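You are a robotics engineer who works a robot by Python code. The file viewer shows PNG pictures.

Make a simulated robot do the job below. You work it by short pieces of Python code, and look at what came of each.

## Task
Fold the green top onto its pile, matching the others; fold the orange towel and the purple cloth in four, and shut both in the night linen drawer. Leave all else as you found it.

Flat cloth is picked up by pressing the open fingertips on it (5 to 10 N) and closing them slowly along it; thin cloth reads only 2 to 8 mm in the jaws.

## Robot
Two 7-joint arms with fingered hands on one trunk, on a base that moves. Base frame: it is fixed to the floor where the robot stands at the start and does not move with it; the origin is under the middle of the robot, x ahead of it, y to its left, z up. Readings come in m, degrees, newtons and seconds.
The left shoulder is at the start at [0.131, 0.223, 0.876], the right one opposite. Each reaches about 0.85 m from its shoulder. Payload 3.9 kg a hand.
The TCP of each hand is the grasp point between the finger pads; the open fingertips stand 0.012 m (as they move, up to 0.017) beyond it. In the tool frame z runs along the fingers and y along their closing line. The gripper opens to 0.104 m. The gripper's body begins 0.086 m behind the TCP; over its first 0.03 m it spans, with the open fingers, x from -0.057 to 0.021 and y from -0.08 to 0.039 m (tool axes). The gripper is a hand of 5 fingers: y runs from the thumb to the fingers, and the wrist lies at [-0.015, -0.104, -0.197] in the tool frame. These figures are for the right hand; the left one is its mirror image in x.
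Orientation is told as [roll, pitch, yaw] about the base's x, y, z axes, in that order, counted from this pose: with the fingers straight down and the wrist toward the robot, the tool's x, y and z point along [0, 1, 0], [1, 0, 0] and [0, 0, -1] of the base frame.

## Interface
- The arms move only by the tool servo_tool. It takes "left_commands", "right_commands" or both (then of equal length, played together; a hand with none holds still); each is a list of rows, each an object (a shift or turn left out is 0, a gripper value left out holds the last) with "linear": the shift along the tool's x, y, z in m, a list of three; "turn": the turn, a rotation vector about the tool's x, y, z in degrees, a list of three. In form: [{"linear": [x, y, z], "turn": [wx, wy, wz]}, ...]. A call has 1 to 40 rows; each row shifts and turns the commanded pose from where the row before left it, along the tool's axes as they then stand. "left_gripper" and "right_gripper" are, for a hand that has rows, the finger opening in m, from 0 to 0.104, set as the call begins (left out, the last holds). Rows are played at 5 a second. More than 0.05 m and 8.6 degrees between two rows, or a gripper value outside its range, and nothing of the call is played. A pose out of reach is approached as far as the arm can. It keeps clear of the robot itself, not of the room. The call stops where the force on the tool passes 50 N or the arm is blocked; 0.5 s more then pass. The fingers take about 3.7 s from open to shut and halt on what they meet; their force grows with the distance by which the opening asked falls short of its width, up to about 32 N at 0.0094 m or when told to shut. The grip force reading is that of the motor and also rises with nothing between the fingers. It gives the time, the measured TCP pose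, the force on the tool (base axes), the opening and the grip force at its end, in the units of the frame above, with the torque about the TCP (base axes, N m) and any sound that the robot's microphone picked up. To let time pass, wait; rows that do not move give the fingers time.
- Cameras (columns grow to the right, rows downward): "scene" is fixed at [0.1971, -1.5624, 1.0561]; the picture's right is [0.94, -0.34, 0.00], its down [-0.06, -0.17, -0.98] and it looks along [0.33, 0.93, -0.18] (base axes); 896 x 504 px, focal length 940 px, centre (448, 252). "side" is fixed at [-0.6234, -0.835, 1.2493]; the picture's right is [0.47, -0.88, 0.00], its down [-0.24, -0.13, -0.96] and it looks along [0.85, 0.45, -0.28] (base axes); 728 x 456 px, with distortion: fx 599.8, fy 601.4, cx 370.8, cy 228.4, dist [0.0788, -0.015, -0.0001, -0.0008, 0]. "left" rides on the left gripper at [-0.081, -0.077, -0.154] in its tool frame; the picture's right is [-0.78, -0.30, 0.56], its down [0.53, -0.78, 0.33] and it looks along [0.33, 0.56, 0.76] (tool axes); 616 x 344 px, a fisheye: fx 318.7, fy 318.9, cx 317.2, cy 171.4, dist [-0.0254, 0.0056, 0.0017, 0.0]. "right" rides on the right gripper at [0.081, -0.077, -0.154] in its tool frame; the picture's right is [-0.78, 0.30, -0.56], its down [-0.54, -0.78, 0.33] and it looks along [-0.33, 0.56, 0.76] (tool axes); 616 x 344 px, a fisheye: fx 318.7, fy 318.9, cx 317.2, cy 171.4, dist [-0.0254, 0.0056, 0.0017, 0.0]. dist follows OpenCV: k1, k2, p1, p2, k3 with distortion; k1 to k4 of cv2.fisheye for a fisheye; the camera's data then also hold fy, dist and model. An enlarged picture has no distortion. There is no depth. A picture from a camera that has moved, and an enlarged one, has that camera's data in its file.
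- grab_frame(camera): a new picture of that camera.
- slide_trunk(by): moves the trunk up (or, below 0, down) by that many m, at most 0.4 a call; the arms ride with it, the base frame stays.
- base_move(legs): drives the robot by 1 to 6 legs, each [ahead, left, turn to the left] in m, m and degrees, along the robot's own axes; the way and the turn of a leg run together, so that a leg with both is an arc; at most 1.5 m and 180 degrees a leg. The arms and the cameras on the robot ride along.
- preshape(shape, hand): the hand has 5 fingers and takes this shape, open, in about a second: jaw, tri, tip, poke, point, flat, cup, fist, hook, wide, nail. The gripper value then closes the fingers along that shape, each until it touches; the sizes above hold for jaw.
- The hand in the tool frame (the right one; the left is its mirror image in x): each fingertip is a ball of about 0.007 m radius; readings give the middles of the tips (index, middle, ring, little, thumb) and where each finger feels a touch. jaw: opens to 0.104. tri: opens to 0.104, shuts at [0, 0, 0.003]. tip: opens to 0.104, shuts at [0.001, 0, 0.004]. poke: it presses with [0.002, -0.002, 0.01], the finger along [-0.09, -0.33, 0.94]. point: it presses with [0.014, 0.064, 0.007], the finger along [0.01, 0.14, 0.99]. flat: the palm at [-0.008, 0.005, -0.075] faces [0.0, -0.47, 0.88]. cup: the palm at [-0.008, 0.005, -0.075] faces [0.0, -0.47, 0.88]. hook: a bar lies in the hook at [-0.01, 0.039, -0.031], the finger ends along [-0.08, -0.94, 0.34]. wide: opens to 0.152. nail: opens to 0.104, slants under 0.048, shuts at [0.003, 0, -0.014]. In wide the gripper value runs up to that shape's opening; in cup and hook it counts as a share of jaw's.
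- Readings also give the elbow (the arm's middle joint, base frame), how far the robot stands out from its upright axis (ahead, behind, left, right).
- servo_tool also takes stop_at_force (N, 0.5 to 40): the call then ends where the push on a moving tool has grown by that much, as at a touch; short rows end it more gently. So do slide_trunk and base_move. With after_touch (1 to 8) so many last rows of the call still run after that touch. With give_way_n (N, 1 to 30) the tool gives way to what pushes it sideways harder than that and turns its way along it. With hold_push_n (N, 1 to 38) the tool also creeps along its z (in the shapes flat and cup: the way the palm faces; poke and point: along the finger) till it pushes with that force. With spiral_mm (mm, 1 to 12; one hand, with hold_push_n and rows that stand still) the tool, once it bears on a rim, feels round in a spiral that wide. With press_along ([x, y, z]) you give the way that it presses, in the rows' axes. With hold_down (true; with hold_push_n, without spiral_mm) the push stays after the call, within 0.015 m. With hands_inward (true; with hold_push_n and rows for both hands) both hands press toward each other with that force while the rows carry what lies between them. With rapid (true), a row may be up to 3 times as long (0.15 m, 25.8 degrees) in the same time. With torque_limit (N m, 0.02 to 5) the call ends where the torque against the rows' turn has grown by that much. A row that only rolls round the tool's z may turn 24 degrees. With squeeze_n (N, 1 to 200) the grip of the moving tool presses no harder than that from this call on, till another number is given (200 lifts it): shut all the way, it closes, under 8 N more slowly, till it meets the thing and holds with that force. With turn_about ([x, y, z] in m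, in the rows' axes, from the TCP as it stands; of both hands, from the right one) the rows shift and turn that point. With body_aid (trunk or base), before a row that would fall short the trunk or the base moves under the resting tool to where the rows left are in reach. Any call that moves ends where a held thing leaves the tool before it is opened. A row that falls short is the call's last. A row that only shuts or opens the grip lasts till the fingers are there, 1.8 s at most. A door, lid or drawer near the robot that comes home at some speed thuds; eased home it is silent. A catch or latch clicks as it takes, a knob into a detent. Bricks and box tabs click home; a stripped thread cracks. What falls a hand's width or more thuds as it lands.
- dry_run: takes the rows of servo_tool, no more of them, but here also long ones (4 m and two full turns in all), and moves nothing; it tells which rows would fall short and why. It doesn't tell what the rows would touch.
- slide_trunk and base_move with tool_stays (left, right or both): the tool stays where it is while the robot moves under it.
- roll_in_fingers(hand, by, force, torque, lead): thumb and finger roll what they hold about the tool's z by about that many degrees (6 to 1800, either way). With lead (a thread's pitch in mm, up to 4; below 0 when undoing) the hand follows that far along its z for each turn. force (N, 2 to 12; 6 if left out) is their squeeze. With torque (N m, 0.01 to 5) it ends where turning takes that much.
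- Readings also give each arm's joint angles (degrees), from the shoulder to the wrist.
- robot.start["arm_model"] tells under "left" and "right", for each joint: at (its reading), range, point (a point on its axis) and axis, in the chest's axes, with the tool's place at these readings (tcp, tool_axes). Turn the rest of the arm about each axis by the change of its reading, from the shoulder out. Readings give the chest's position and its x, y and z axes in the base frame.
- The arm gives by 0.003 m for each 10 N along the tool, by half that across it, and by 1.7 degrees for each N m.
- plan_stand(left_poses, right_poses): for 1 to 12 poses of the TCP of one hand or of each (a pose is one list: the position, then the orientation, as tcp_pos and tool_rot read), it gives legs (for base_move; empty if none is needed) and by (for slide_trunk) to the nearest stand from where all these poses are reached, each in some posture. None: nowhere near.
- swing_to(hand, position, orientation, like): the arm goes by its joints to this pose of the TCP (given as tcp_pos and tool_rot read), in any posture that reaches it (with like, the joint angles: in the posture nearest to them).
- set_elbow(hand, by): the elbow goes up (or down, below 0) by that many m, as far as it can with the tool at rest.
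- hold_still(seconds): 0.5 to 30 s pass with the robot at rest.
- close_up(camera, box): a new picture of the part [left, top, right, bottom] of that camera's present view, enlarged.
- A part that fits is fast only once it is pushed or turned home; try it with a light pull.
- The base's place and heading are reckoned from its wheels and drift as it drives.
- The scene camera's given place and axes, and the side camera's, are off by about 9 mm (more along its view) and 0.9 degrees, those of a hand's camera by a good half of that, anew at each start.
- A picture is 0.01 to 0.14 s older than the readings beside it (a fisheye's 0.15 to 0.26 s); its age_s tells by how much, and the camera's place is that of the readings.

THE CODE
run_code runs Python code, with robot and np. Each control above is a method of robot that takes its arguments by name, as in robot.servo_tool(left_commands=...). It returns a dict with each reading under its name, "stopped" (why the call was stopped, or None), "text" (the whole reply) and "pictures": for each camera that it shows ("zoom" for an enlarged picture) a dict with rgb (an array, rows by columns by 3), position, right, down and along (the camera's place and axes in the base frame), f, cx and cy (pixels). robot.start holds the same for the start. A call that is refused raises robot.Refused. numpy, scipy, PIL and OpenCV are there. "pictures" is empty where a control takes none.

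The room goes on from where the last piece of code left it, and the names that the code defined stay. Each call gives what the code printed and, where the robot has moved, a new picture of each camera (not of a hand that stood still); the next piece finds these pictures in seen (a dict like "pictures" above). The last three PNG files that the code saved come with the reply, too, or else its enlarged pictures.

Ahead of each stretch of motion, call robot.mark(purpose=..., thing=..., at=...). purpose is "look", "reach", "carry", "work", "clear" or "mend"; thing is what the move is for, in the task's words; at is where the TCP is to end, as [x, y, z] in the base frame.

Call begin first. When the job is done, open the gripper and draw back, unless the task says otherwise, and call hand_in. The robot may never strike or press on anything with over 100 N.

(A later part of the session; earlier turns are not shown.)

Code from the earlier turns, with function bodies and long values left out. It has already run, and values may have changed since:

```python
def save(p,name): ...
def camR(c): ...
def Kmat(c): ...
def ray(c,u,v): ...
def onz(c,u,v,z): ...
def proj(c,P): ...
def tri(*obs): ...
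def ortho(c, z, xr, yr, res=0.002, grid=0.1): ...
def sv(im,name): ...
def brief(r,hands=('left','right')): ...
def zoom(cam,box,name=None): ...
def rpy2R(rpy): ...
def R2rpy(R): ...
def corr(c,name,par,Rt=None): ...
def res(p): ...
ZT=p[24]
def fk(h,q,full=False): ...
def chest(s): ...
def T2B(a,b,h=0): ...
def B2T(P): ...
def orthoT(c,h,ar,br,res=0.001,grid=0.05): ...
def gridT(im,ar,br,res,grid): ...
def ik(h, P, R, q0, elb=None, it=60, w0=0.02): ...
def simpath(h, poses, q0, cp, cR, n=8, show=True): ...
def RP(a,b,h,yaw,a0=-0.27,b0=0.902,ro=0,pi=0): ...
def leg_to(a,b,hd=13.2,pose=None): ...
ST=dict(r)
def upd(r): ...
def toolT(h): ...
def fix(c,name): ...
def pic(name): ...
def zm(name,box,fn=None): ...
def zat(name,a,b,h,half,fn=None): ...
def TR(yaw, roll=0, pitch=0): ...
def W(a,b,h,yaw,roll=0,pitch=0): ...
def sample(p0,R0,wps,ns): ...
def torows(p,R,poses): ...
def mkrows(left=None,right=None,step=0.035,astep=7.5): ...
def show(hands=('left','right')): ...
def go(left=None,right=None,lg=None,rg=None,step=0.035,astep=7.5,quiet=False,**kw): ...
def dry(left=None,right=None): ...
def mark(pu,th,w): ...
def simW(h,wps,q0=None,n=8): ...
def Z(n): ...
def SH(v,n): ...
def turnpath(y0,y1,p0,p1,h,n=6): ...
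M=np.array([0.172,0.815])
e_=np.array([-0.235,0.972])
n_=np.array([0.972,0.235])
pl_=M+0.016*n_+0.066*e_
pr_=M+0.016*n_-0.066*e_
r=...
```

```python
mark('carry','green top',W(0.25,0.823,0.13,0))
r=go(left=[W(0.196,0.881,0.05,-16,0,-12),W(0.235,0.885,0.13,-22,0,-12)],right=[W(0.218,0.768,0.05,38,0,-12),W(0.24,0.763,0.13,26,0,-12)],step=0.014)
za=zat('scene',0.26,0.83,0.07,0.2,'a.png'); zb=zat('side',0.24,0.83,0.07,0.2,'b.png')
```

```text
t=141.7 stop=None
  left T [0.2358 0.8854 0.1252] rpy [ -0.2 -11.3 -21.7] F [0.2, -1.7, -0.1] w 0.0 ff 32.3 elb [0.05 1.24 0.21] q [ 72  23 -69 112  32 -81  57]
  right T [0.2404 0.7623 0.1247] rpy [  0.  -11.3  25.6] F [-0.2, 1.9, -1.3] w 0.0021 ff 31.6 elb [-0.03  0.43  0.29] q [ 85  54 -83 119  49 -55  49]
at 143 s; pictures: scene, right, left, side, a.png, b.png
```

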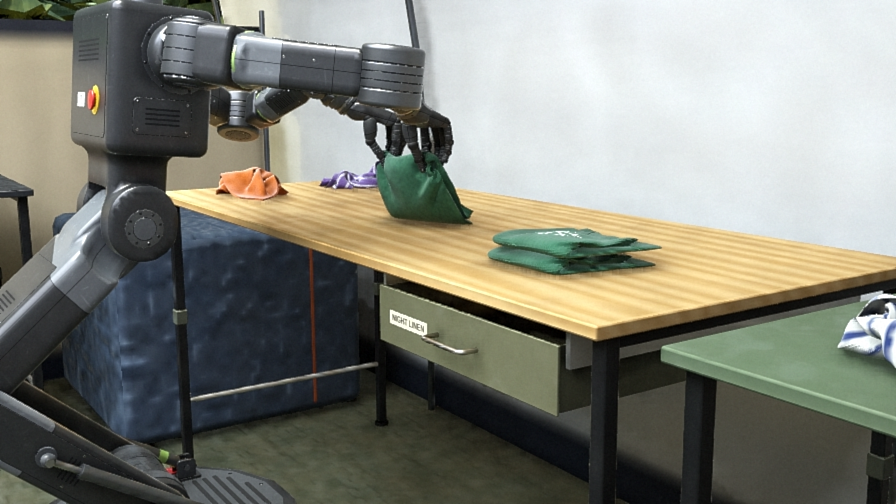

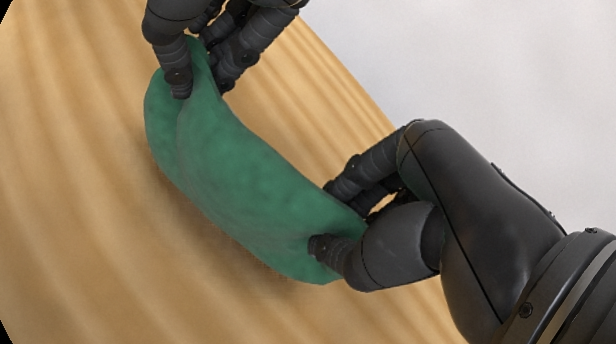

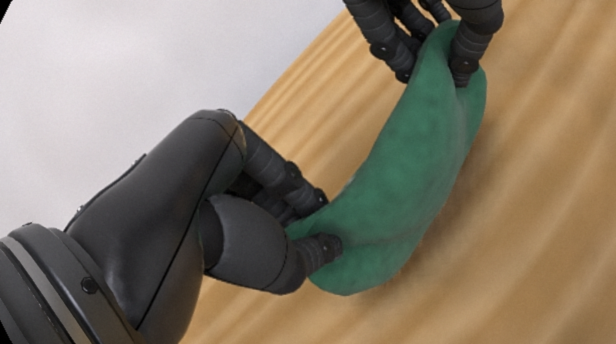

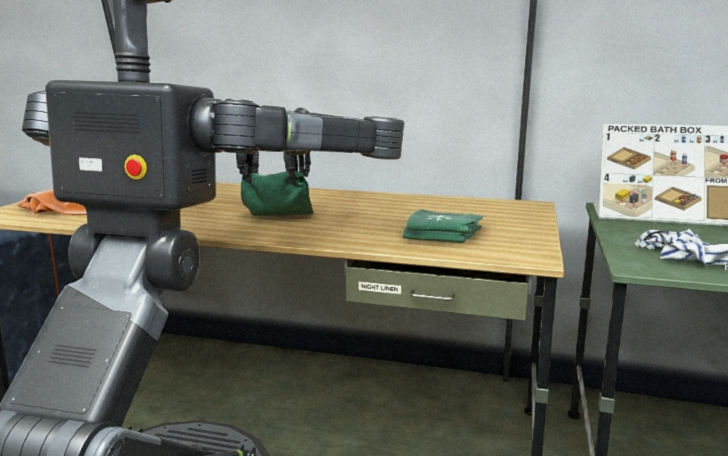

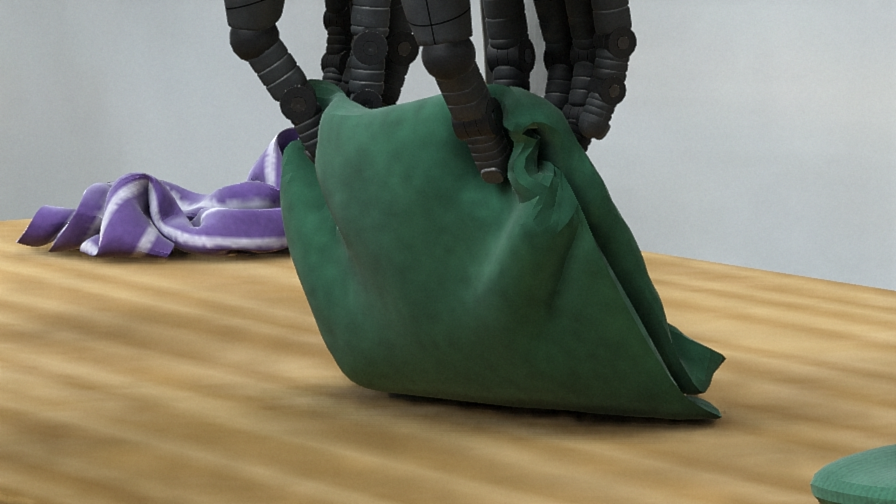

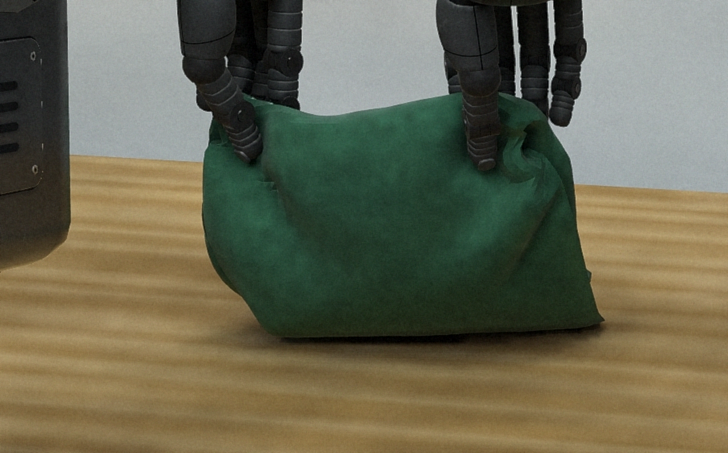

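```python
mark('carry','green top',W(0.27,0.31,0.27,0))
r=go(left=[W(0.275,0.883,0.19,-22,0,-16),W(0.30,0.883,0.275,-22,0,-20)],right=[W(0.277,0.765,0.19,23,0,-16),W(0.30,0.765,0.275,22,0,-20)],step=0.014)
za=zat('scene',0.3,0.83,0.18,0.2,'a.png')
POSE=np.array(ST['robot x, y, heading']); print(POSE, B2T(np.r_[POSE[:2],0]))
```

```text
t=145.7 stop=None
  left T [0.2991 0.883  0.275 ] rpy [ -0.2 -20.2 -22.2] F [-0.4, -0.2, -0.2] w 0.0 ff 32.0 elb [0.08 1.22 0.29] q [ 85  20 -60 102  40 -81  48]
  right T [0.3003 0.7647 0.2743] rpy [ -0.3 -19.6  22. ] F [0.6, 0.5, -1.7] w 0.0019 ff 32.6 elb [-0.01  0.45  0.35] q [ 98  49 -76 109  60 -61  44]
[ 0.2736  0.1974 12.9   ] [-0.2693  0.9007 -0.7767]
at 146 s; pictures: scene, right, left, side, a.png
```

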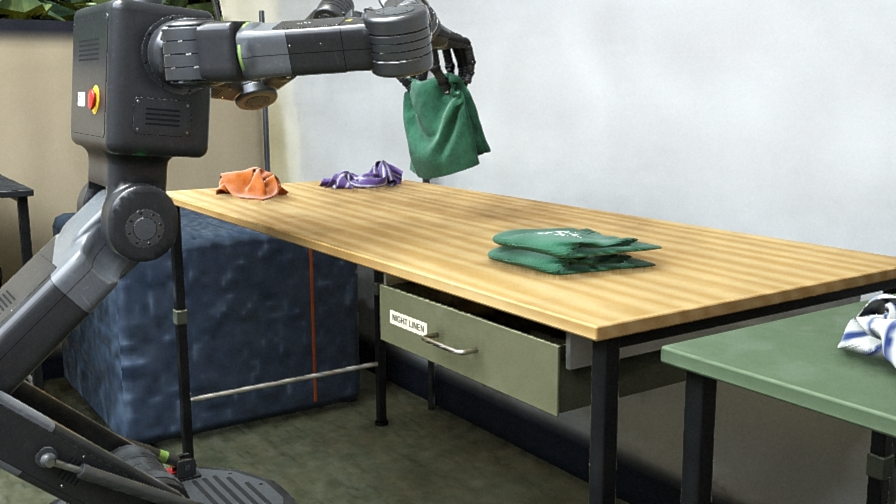

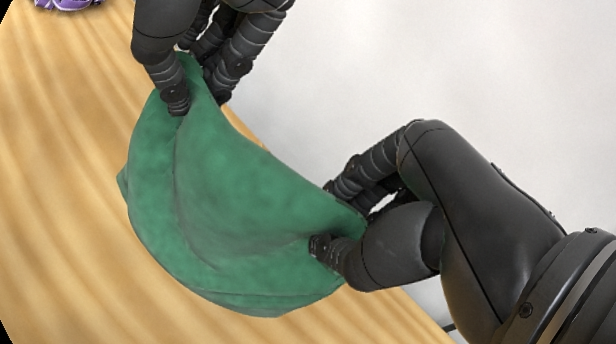

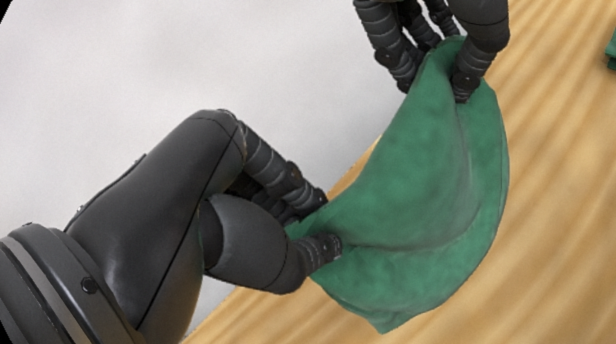

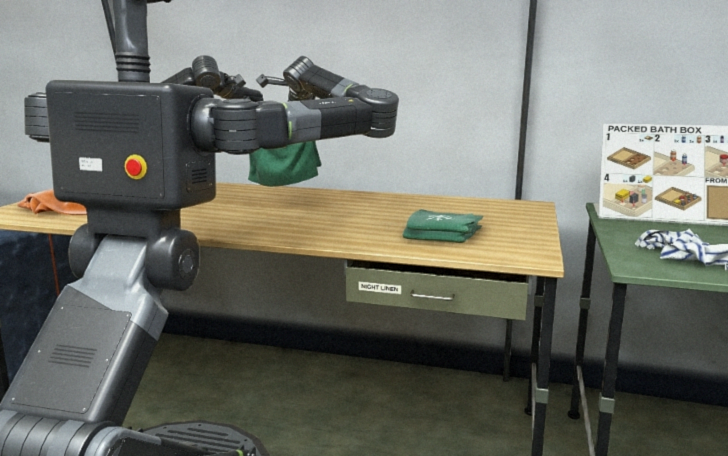

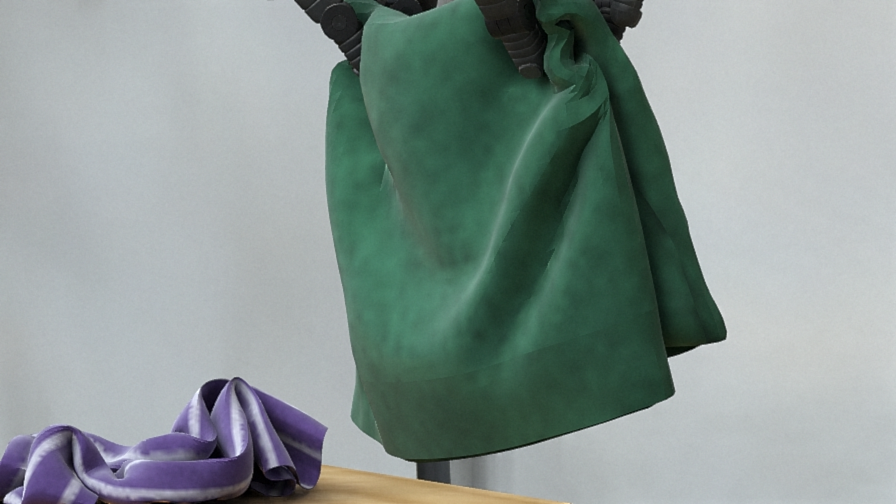

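```python
def drive(a,b,hd=13.2,**kw):
    lg=leg_to(a,b,hd,np.array(ST['robot x, y, heading']))
    r=upd(robot.base_move(legs=[lg],**kw)); p=r['robot x, y, heading']; print('base',B2T(np.r_[p[:2],0])[:2],p[2],r['stopped']); return r
r=drive(-0.29,0.389); show()
za=zat('scene',0.27,0.31,0.13,0.22,'a.png'); zb=zat('side',0.27,0.31,0.13,0.22,'b.png')
sv(np.hstack([orthoT(pic('left'),0.045,(0.05,0.4),(0.12,0.48),0.0006),orthoT(pic('right'),0.045,(0.05,0.4),(0.12,0.48),0.0006)]),'c.png')
```

```text
base [-0.2913  0.4058] 13.1 None
t=150.0 stop=None
  left T [0.2794 0.3892 0.2746] rpy [ -0.1 -20.3 -21.9] F [-0.2, -0.2, 0.0] w 0.0 ff 32.5 elb [0.05 0.72 0.29] q [ 85  20 -60 102  40 -81  48]
  right T [0.2808 0.2714 0.2743] rpy [ -0.2 -19.8  22.4] F [0.6, 0.7, -1.6] w 0.0019 ff 32.2 elb [-0.03 -0.05  0.35] q [ 98  49 -76 109  60 -61  44]
at 151 s; pictures: scene, right, left, side, a.png, b.png, c.png
```

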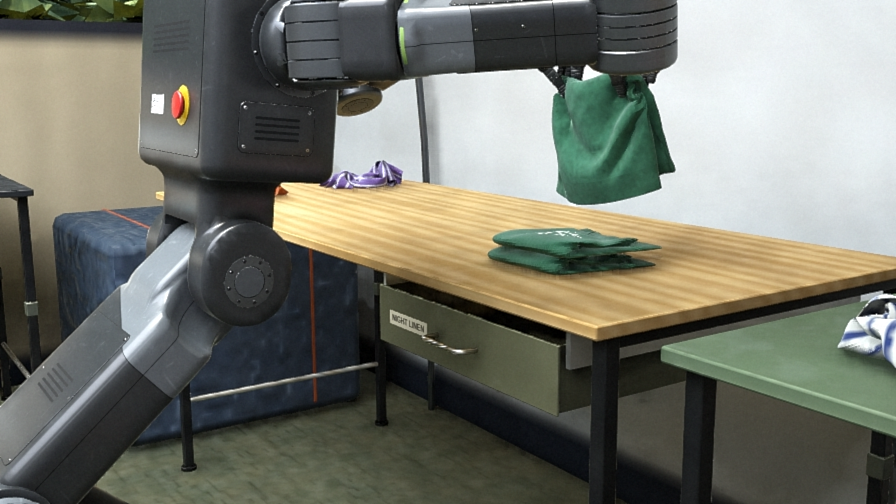

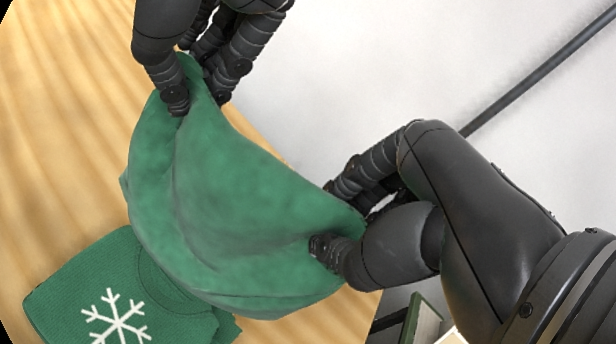

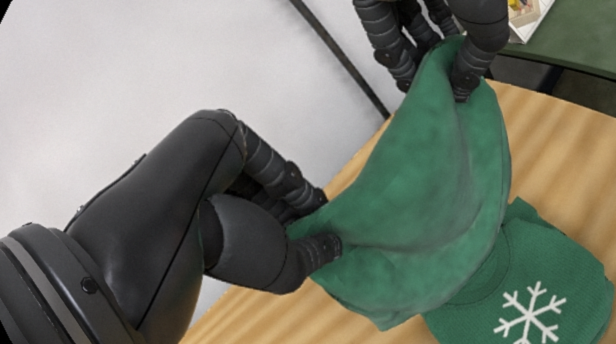

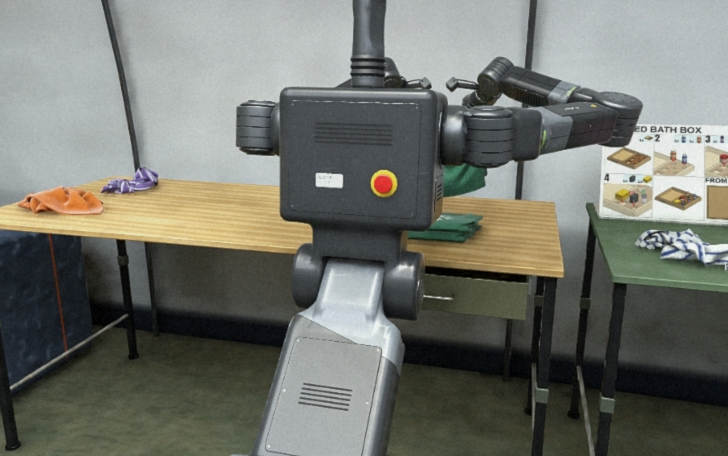

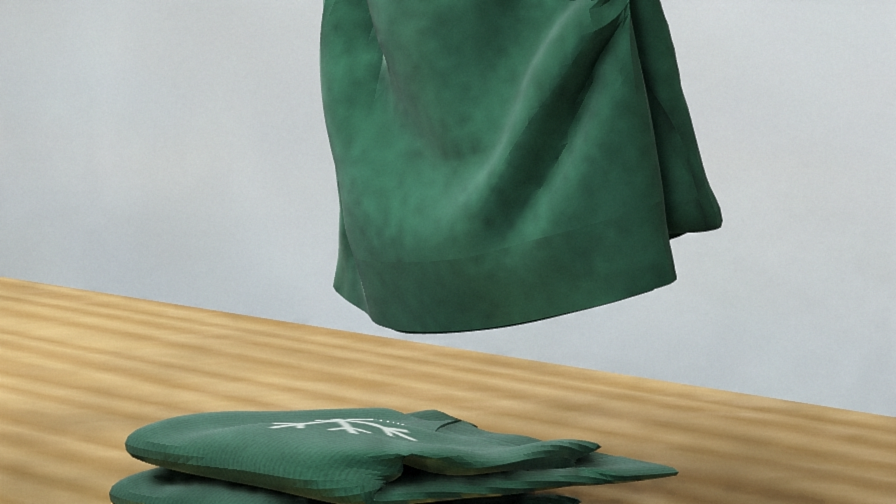

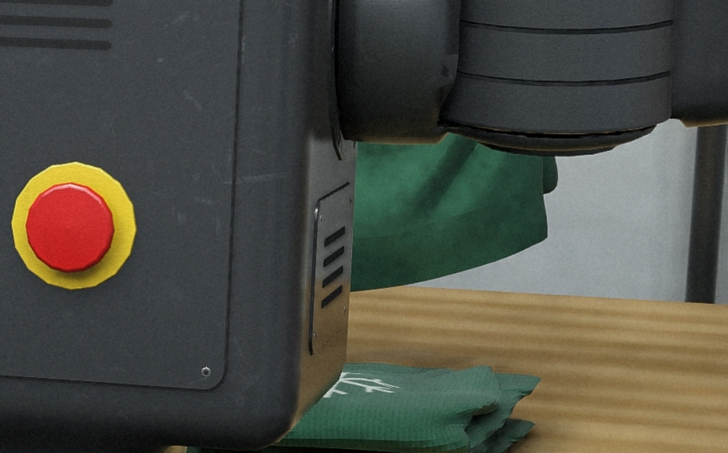

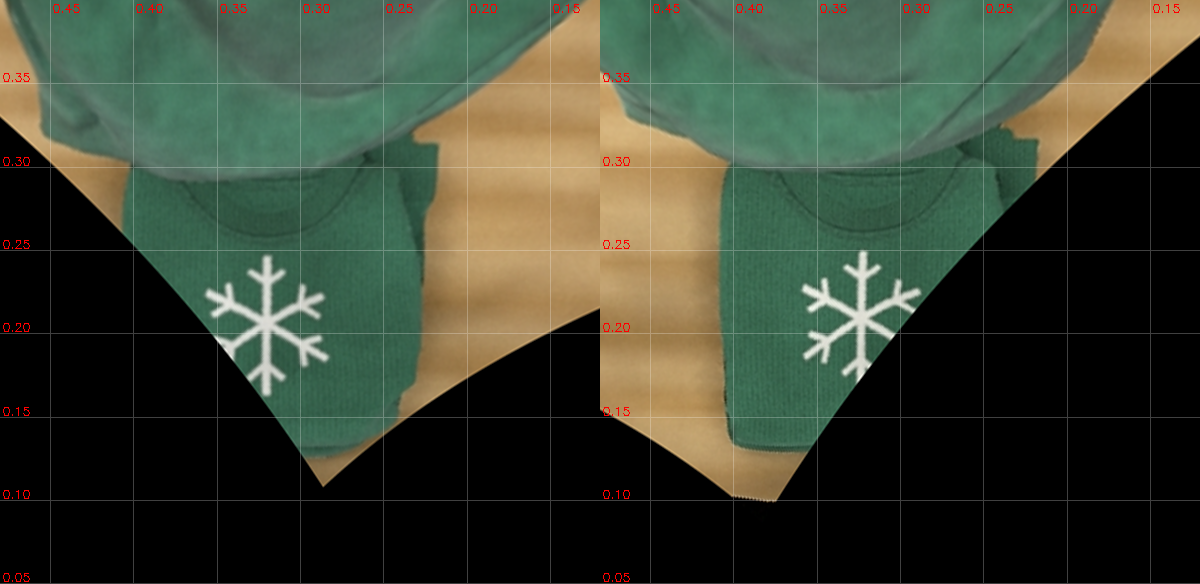

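```python
bc=0.317
def both(a,h,sep,yaw,pitch,bc_=None):
    b=bc if bc_ is None else bc_
    return W(a,b+sep/2,h,-yaw,0,pitch),W(a,b-sep/2,h,yaw,0,pitch)
def go2(lst,**kw): return go(left=[x[0] for x in lst],right=[x[1] for x in lst],**kw)
mark('carry','green top',W(0.145,bc,0.085,0))
r=go2([both(0.335,0.255,0.119,22,-20),both(0.33,0.228,0.119,22,-21),both(0.295,0.21,0.119,22,-24),both(0.25,0.18,0.119,22,-28)],step=0.012)
za=zat('scene',0.25,0.31,0.1,0.2,'a.png')
```

```text
t=155.6 stop=None
  left T [0.249  0.3749 0.1797] rpy [  0.1 -28.  -22.1] F [-0.2, -0.1, 0.1] w 0.0 ff 31.7 elb [0.02 0.74 0.21] q [ 70  23 -66 114  17 -74  58]
  right T [0.2499 0.256  0.1794] rpy [  0.1 -27.9  22.1] F [0.7, 0.3, -1.6] w 0.0012 ff 31.7 elb [-0.07 -0.09  0.28] q [ 79  58 -76 122  32 -50  59]
at 156 s; pictures: scene, right, left, side, a.png
```

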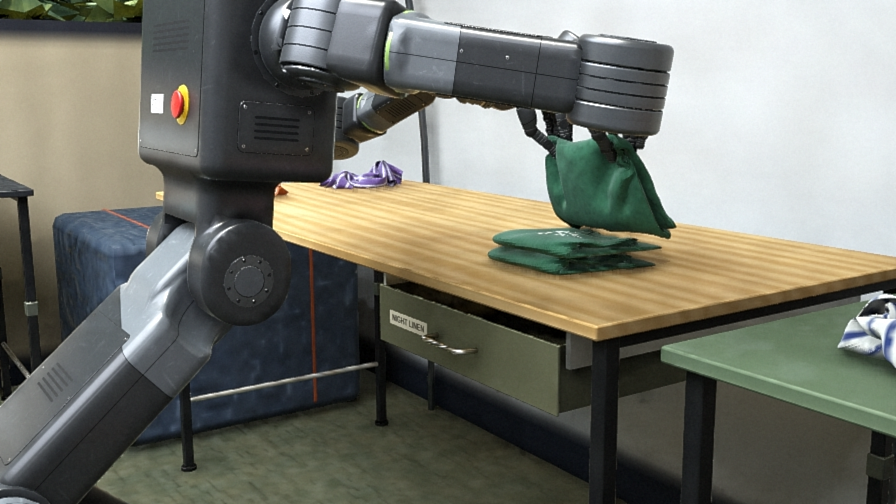

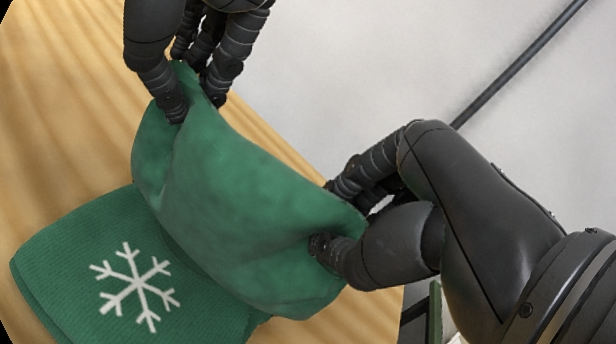

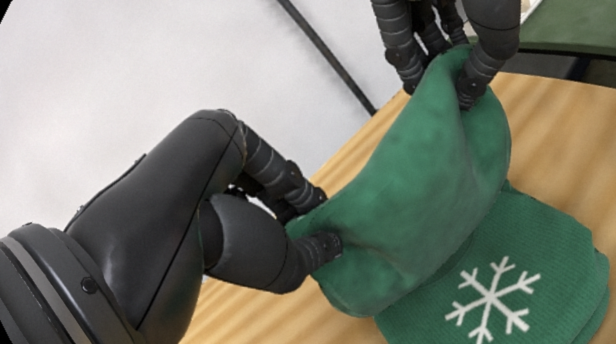

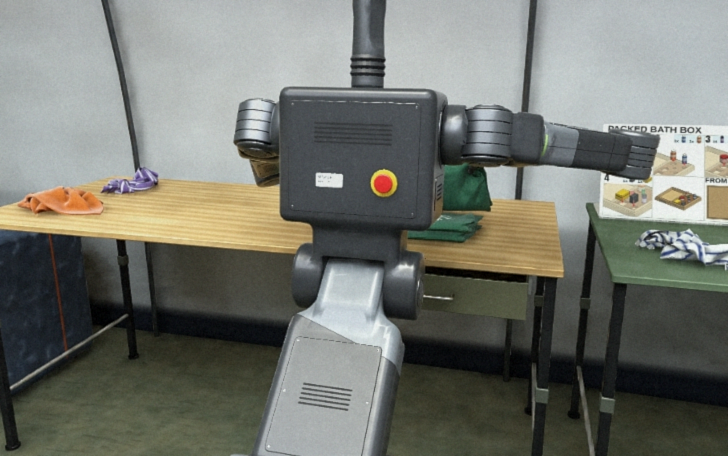

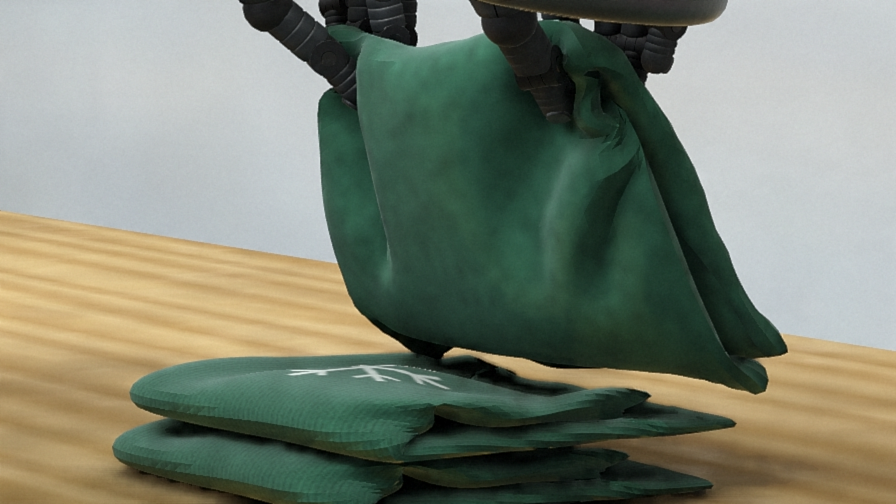

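```python
r=go2([both(0.20,0.138,0.119,22,-32),both(0.165,0.102,0.119,22,-36),both(0.148,0.083,0.119,22,-38)],step=0.012)
za=zat('scene',0.23,0.31,0.07,0.17,'a.png')
```

```text
t=159.7 stop=None
  left T [0.1486 0.3769 0.0834] rpy [  0.3 -38.1 -22.4] F [-0.3, -0.3, 1.0] w 0.0 ff 32.3 elb [-0.05  0.77  0.12] q [ 50  28 -79 128 -20 -73  71]
  right T [0.1467 0.2573 0.084 ] rpy [  0.3 -37.9  21.8] F [1.7, 0.4, -1.6] w 0.0011 ff 31.7 elb [-0.15 -0.11  0.22] q [ 48  66 -76 137 -20 -48  86]
at 160 s; pictures: scene, right, left, side, a.png
```

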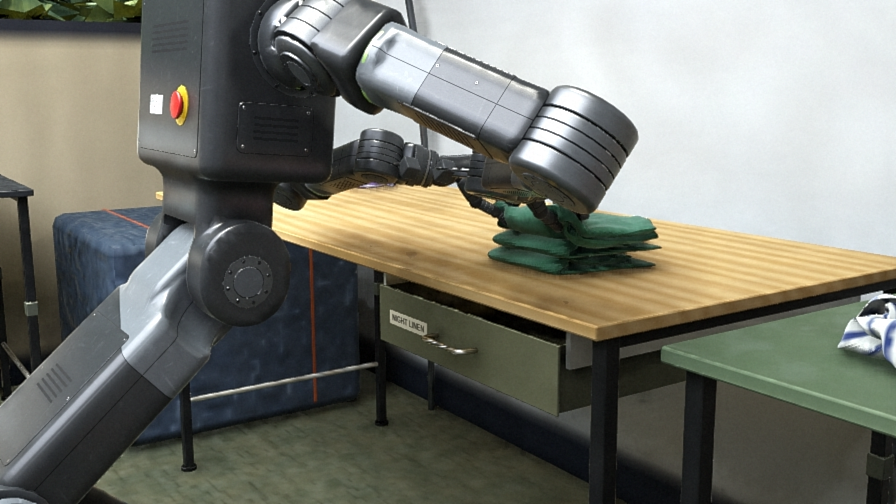

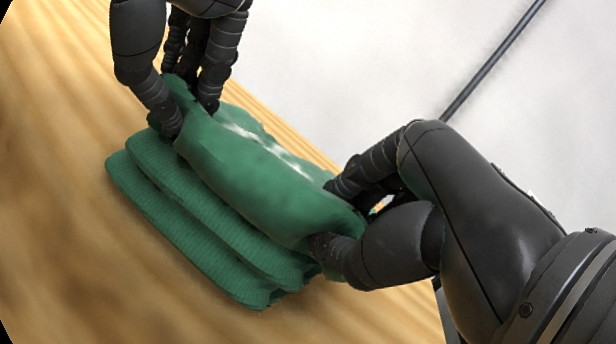

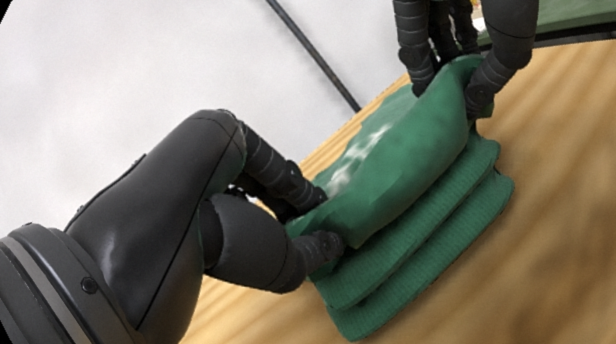

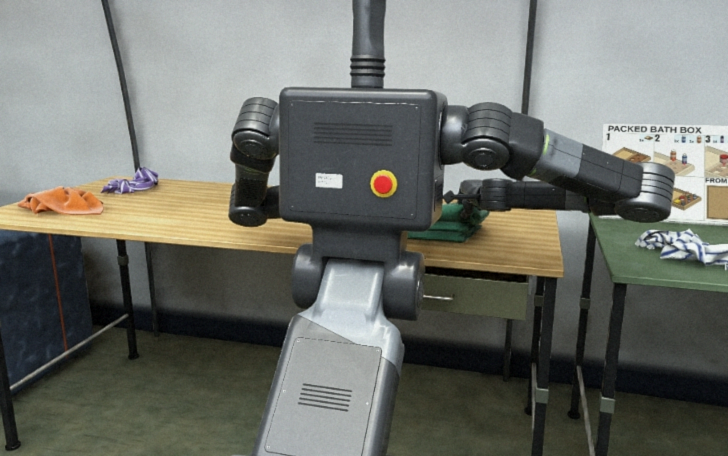

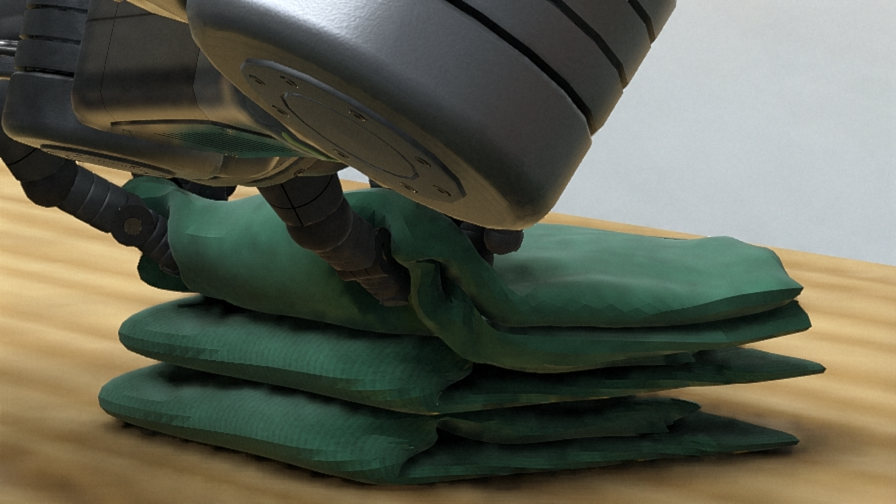

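```python
mark('clear','green top',W(0.12,bc,0.24,0))
r=go2([both(0.147,0.085,0.119,22,-38),both(0.146,0.088,0.12,22,-38),both(0.145,0.091,0.121,22,-38),both(0.143,0.094,0.122,22,-38),both(0.141,0.097,0.124,22,-38),both(0.139,0.10,0.126,22,-37),both(0.13,0.135,0.15,26,-30)],lg=0.05,rg=0.05,step=0.012,quiet=True)
r=go2([both(0.12,0.24,0.26,32,-5)],lg=0.05,rg=0.05)
za=zat('scene',0.23,0.31,0.05,0.17,'a.png')
zl2=zat('left',0.23,0.317,0.06,0.16,'b.png'); zr2=zat('right',0.23,0.317,0.06,0.16)
sv(np.hstack([orthoT(zl2,0.07,(0.05,0.4),(0.13,0.49),0.0006),orthoT(zr2,0.07,(0.05,0.4),(0.13,0.49),0.0006)]),'c.png')
```

```text
t=164.7 stop=None
  left T [0.1204 0.4463 0.2393] rpy [  0.2  -5.  -32.2] F [-0.2, 0.0, 0.1] w 0.0499 ff 0.1 elb [0.03 0.78 0.27] q [ 81  31 -53 128  61 -96  50]
  right T [0.1209 0.1875 0.2387] rpy [ 0.  -5.1 32. ] F [0.5, 0.2, -0.6] w 0.0505 ff 0.0 elb [-0.14 -0.13  0.34] q [ 94  73 -68 130  84 -69  28]
at 165 s; pictures: scene, right, left, side, a.png, b.png, c.png
```

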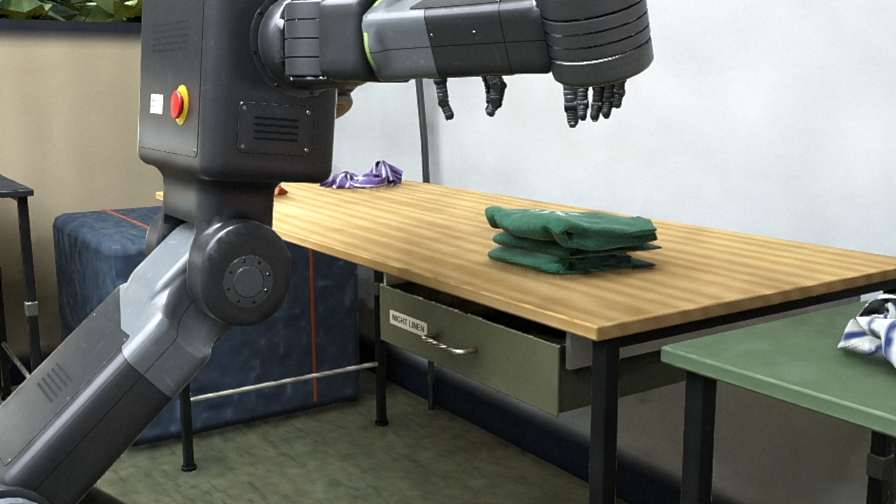

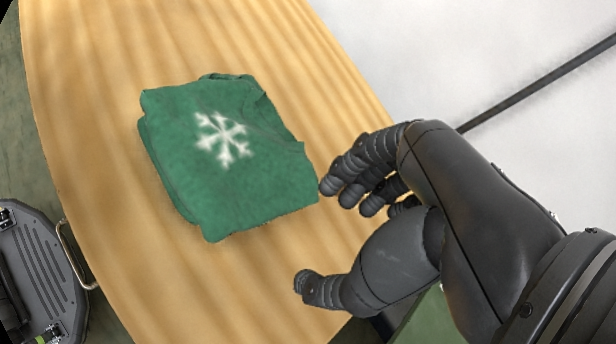

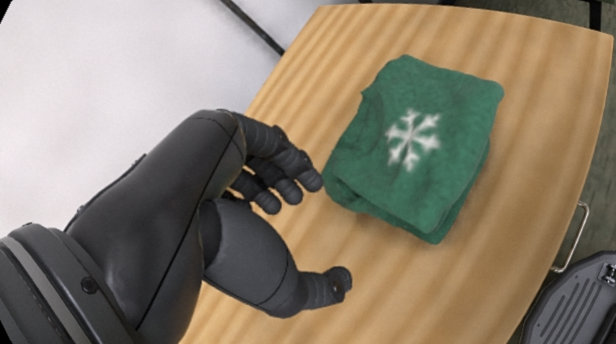

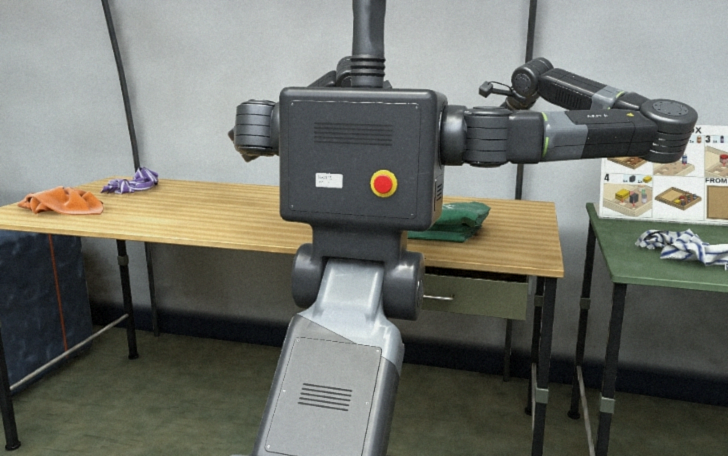

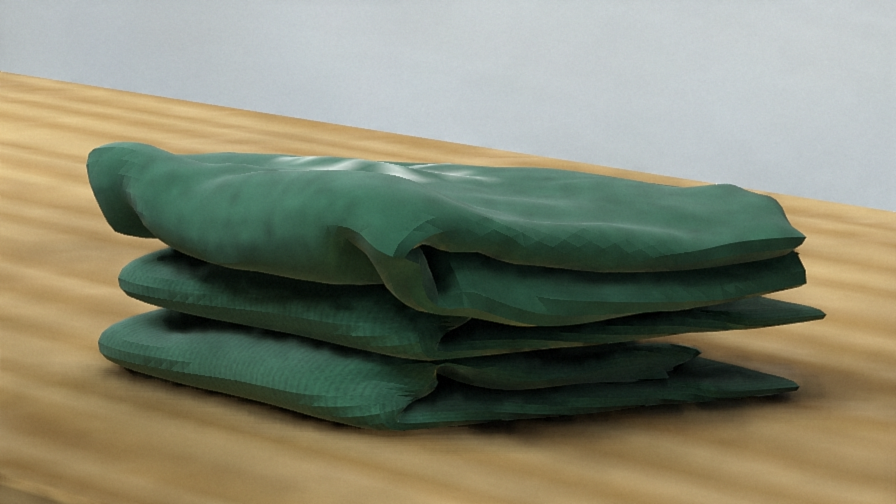

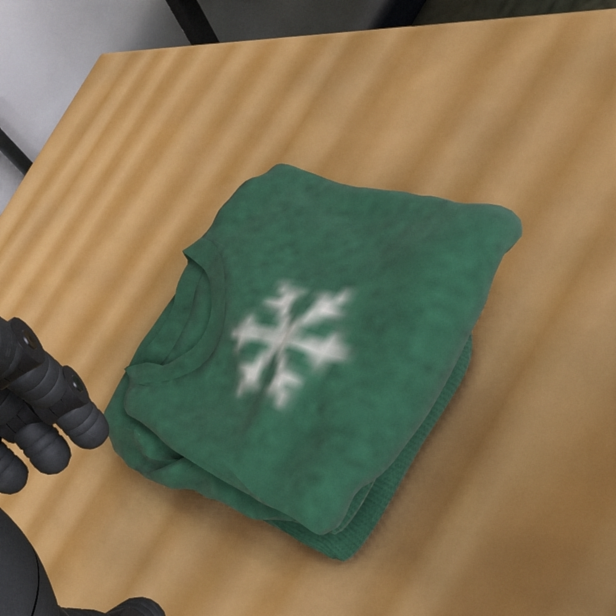

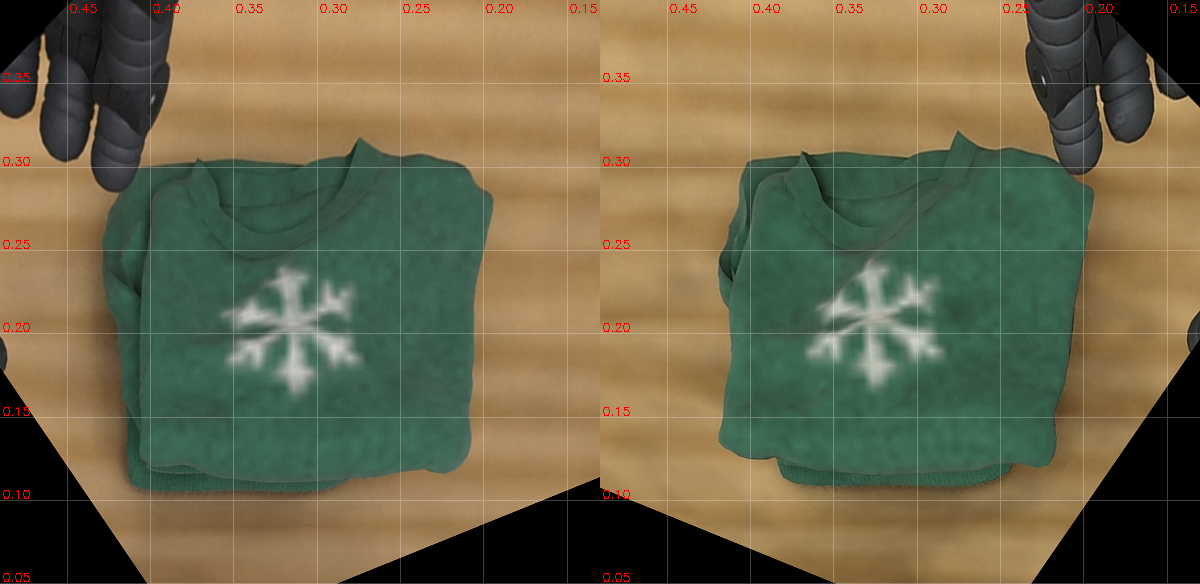

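```python
hl=zm('left',[510,170,616,300],'a.png'); hr=zm('right',[20,190,140,320],'b.png')
hs=zm('scene',[370,280,570,392],'c.png')
```

```text
at 165 s; pictures: a.png, b.png, c.png
```

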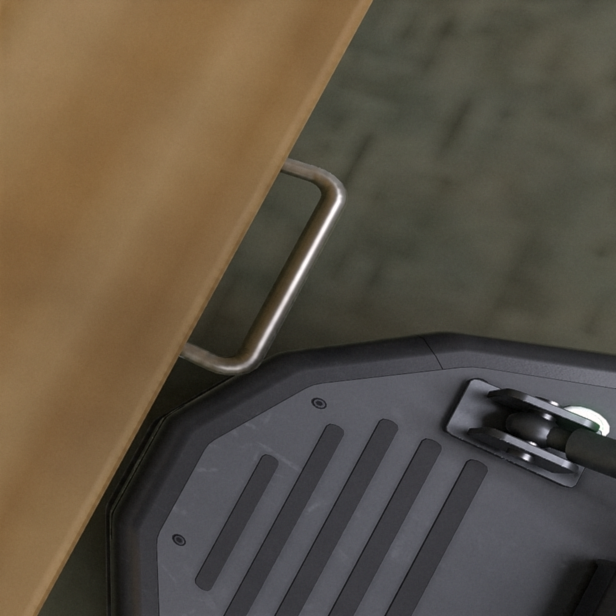

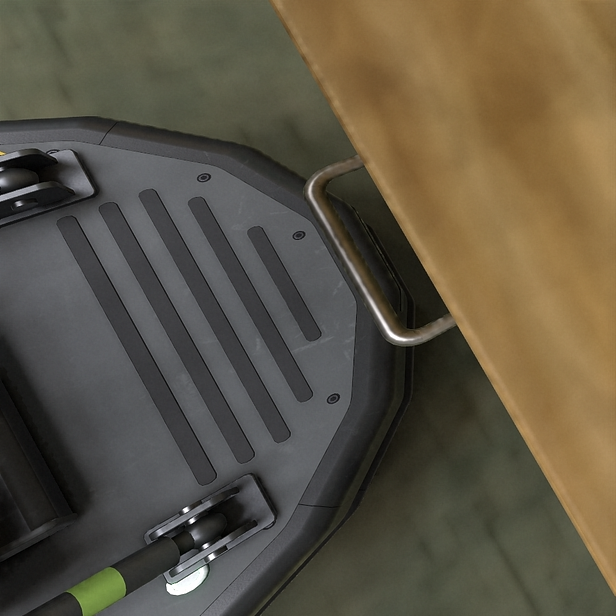

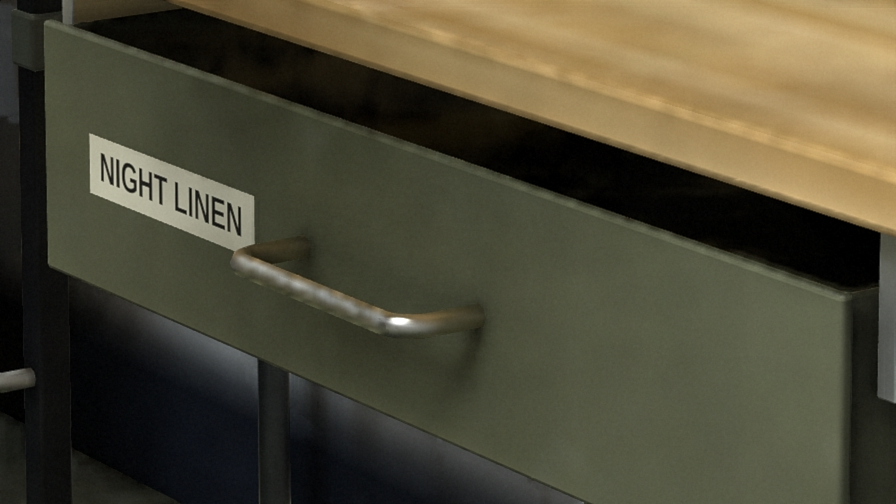

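```python
for n,(a,b,c) in dict(L=((238,366),(314,187),(238,260)),R=((336,187),(400,337),(391,325))).items():
    P,e=tri((hl,*a),(hr,*b)); print(n,B2T(P),e); P,e=tri((hl,*a),(hr,*b),(hs,*c)); print(n,B2T(P),e)
print([B2T(onz(hl,*uv,ZT-0.004)) for uv in((372,2),(31,614))],[B2T(onz(hr,*uv,ZT-0.004)) for uv in((272,2),(614,594))])
print([B2T(onz(hs,*uv,ZT-0.088)) for uv in((238,260),(391,325),(303,250),(480,318))])
print(ST['chest position'],ST['stands out'])
```

```text
L [-0.0261  0.3502 -0.0866] [0.0022, 0.0022]
L [-0.0252  0.3497 -0.0897] [0.0032, 0.0018, 0.0024]
R [-0.0252  0.2593 -0.08  ] [0.0022, 0.0022]
R [-0.0252  0.2578 -0.0893] [0.0031, 0.003, 0.0015]
[array([-0.007 ,  0.2096, -0.004 ]), array([-0.0078,  0.4824, -0.004 ])] [array([-0.0033,  0.4135, -0.004 ]), array([-0.0015,  0.1085, -0.004 ])]
[array([-0.0275,  0.3417, -0.088 ]), array([-0.0285,  0.251 , -0.088 ]), array([-0.0029,  0.3401, -0.088 ]), array([-0.0009,  0.2418, -0.088 ])]
[0.3618, -0.2927, 1.1122] [0.48, 0.4, 0.45, 0.6]
at 165 s; pictures: none, as the robot has not moved
```

```python
mark('reach','night linen drawer',W(-0.02,0.304,-0.09,0,0,-70))
r=drive(-0.62,0.56); show()
hb=np.array([-0.027,0.304,-0.088]); tz=np.array([0.94,0,-0.342])
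g=hb+0.008*tz; pre=hb-0.05*tz
pth=[W(-0.13,0.31,0.02,8,0,-50),W(*pre,0,0,-70),W(*g,0,0,-70),W(g[0]-0.15,g[1],g[2],0,0,-70),W(g[0]-0.3,g[1],g[2],0,0,-70)]
dry(right=pth); _=simW('right',pth)
```

```text
base [-0.6205  0.5563] 13.2 None
t=167.2 stop=None
  left T [-0.2006  0.5957  0.2384] rpy [  0.1  -4.8 -32.1] F [-0.2, 0.1, 0.3] w 0.0499 ff 0.0 elb [-0.3   0.93  0.27] q [ 81  31 -53 128  61 -96  50]
  right T [-0.1998  0.3372  0.2376] rpy [ 0.2 -5.  32.1] F [0.7, 0.4, -0.5] w 0.0505 ff 0.1 elb [-0.46  0.02  0.34] q [ 94  73 -68 130  84 -69  28]
every row is in reach
right fingertips at the last pose, as now bent (base frame): [[0.373, -0.386, 0.716], [0.377, -0.403, 0.716], [0.377, -0.419, 0.718], [0.37, -0.436, 0.724], [0.352, -0.397, 0.655]]
right [-0.13  0.31  0.02] q [ 37  66 -78 118 -57 -54 118] err 0.000 0.0 elb [-0.5   0.04  0.2 ] wr [-0.34  0.26  0.07]
right [-0.07  0.3  -0.07] q [ 30  40 -75  77 -89 -70 143] err 0.000 0.0 elb [-0.46  0.13  0.1 ] wr [-0.3   0.29 -0.1 ]
right [-0.02  0.3  -0.09] q [ 35  32 -75  60 -91 -66 151] err 0.000 0.0 elb [-0.43  0.17  0.08] wr [-0.24  0.29 -0.12]
right [-0.17  0.3  -0.09] q [ 18  44 -75  85 -94 -78 140] err 0.000 0.0 elb [-0.52  0.12  0.09] wr [-0.39  0.29 -0.12]
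right [-0.32  0.3  -0.09] q [   0   49  -75   95 -105  -91  136] err 0.000 0.0 elb [-0.6   0.09  0.1 ] wr [-0.54  0.29 -0.12]
at 167 s; pictures: scene, right, left, side
```

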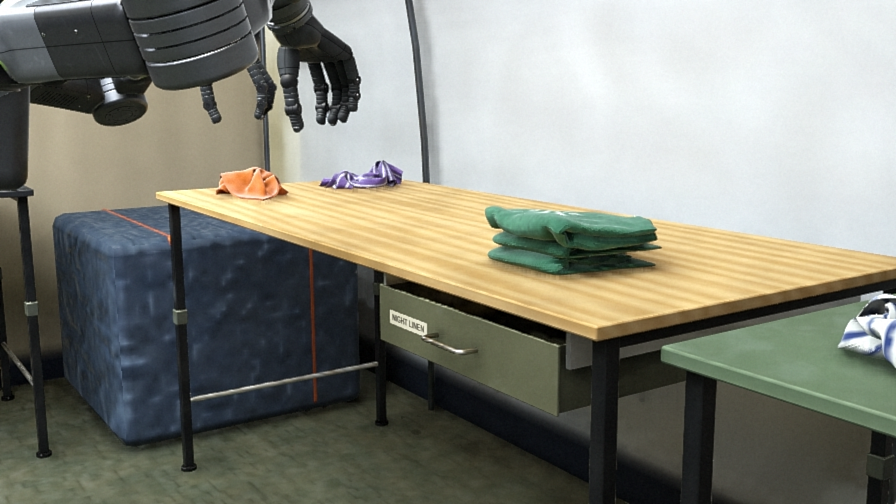

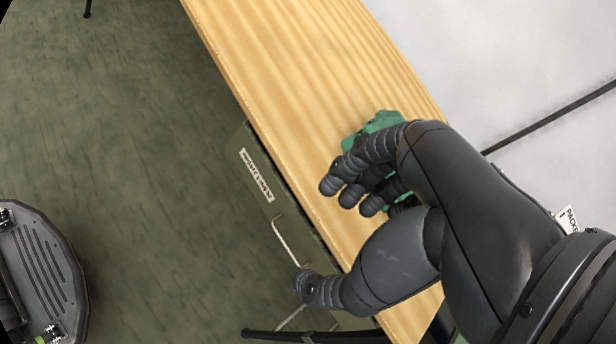

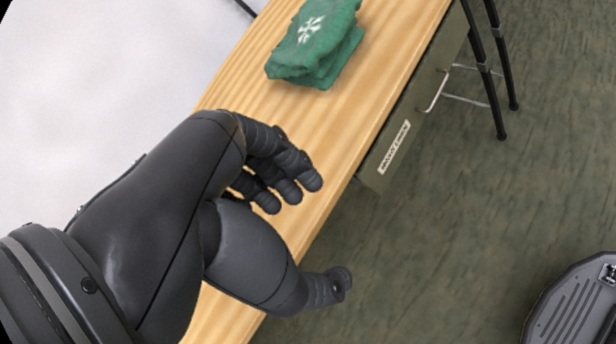

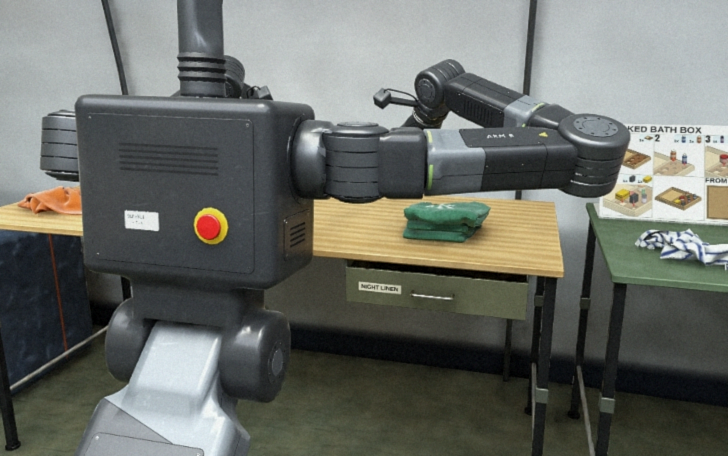

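```python
mark('reach','night linen drawer',W(*g,0,0,-70))
r=go(right=[W(-0.14,0.318,0.03,8,0,-48),W(pre[0]-0.005,0.312,pre[2],0,0,-70)],rg=0.03,step=[0.035,0.025])
c=zm('right',[220,120,420,320],'a.png')
hs=zat('scene',-0.05,0.3,-0.08,0.12,'b.png')
print(proj(c,[T2B(-0.027,0.35,-0.088),T2B(-0.027,0.258,-0.088)]))
```

```text
t=170.7 stop=None
  right T [-0.0795  0.3119 -0.0691] rpy [ -0.5 -70.1   0.5] F [1.0, -0.2, -2.0] w 0.0286 ff 0.0 elb [-0.45  0.13  0.1 ] q [ 34  41 -82  78 -84 -74 141]
[[ 73.4325 282.6914]
 [348.5486 436.2328]]
at 171 s; pictures: scene, right, side, a.png, b.png
```

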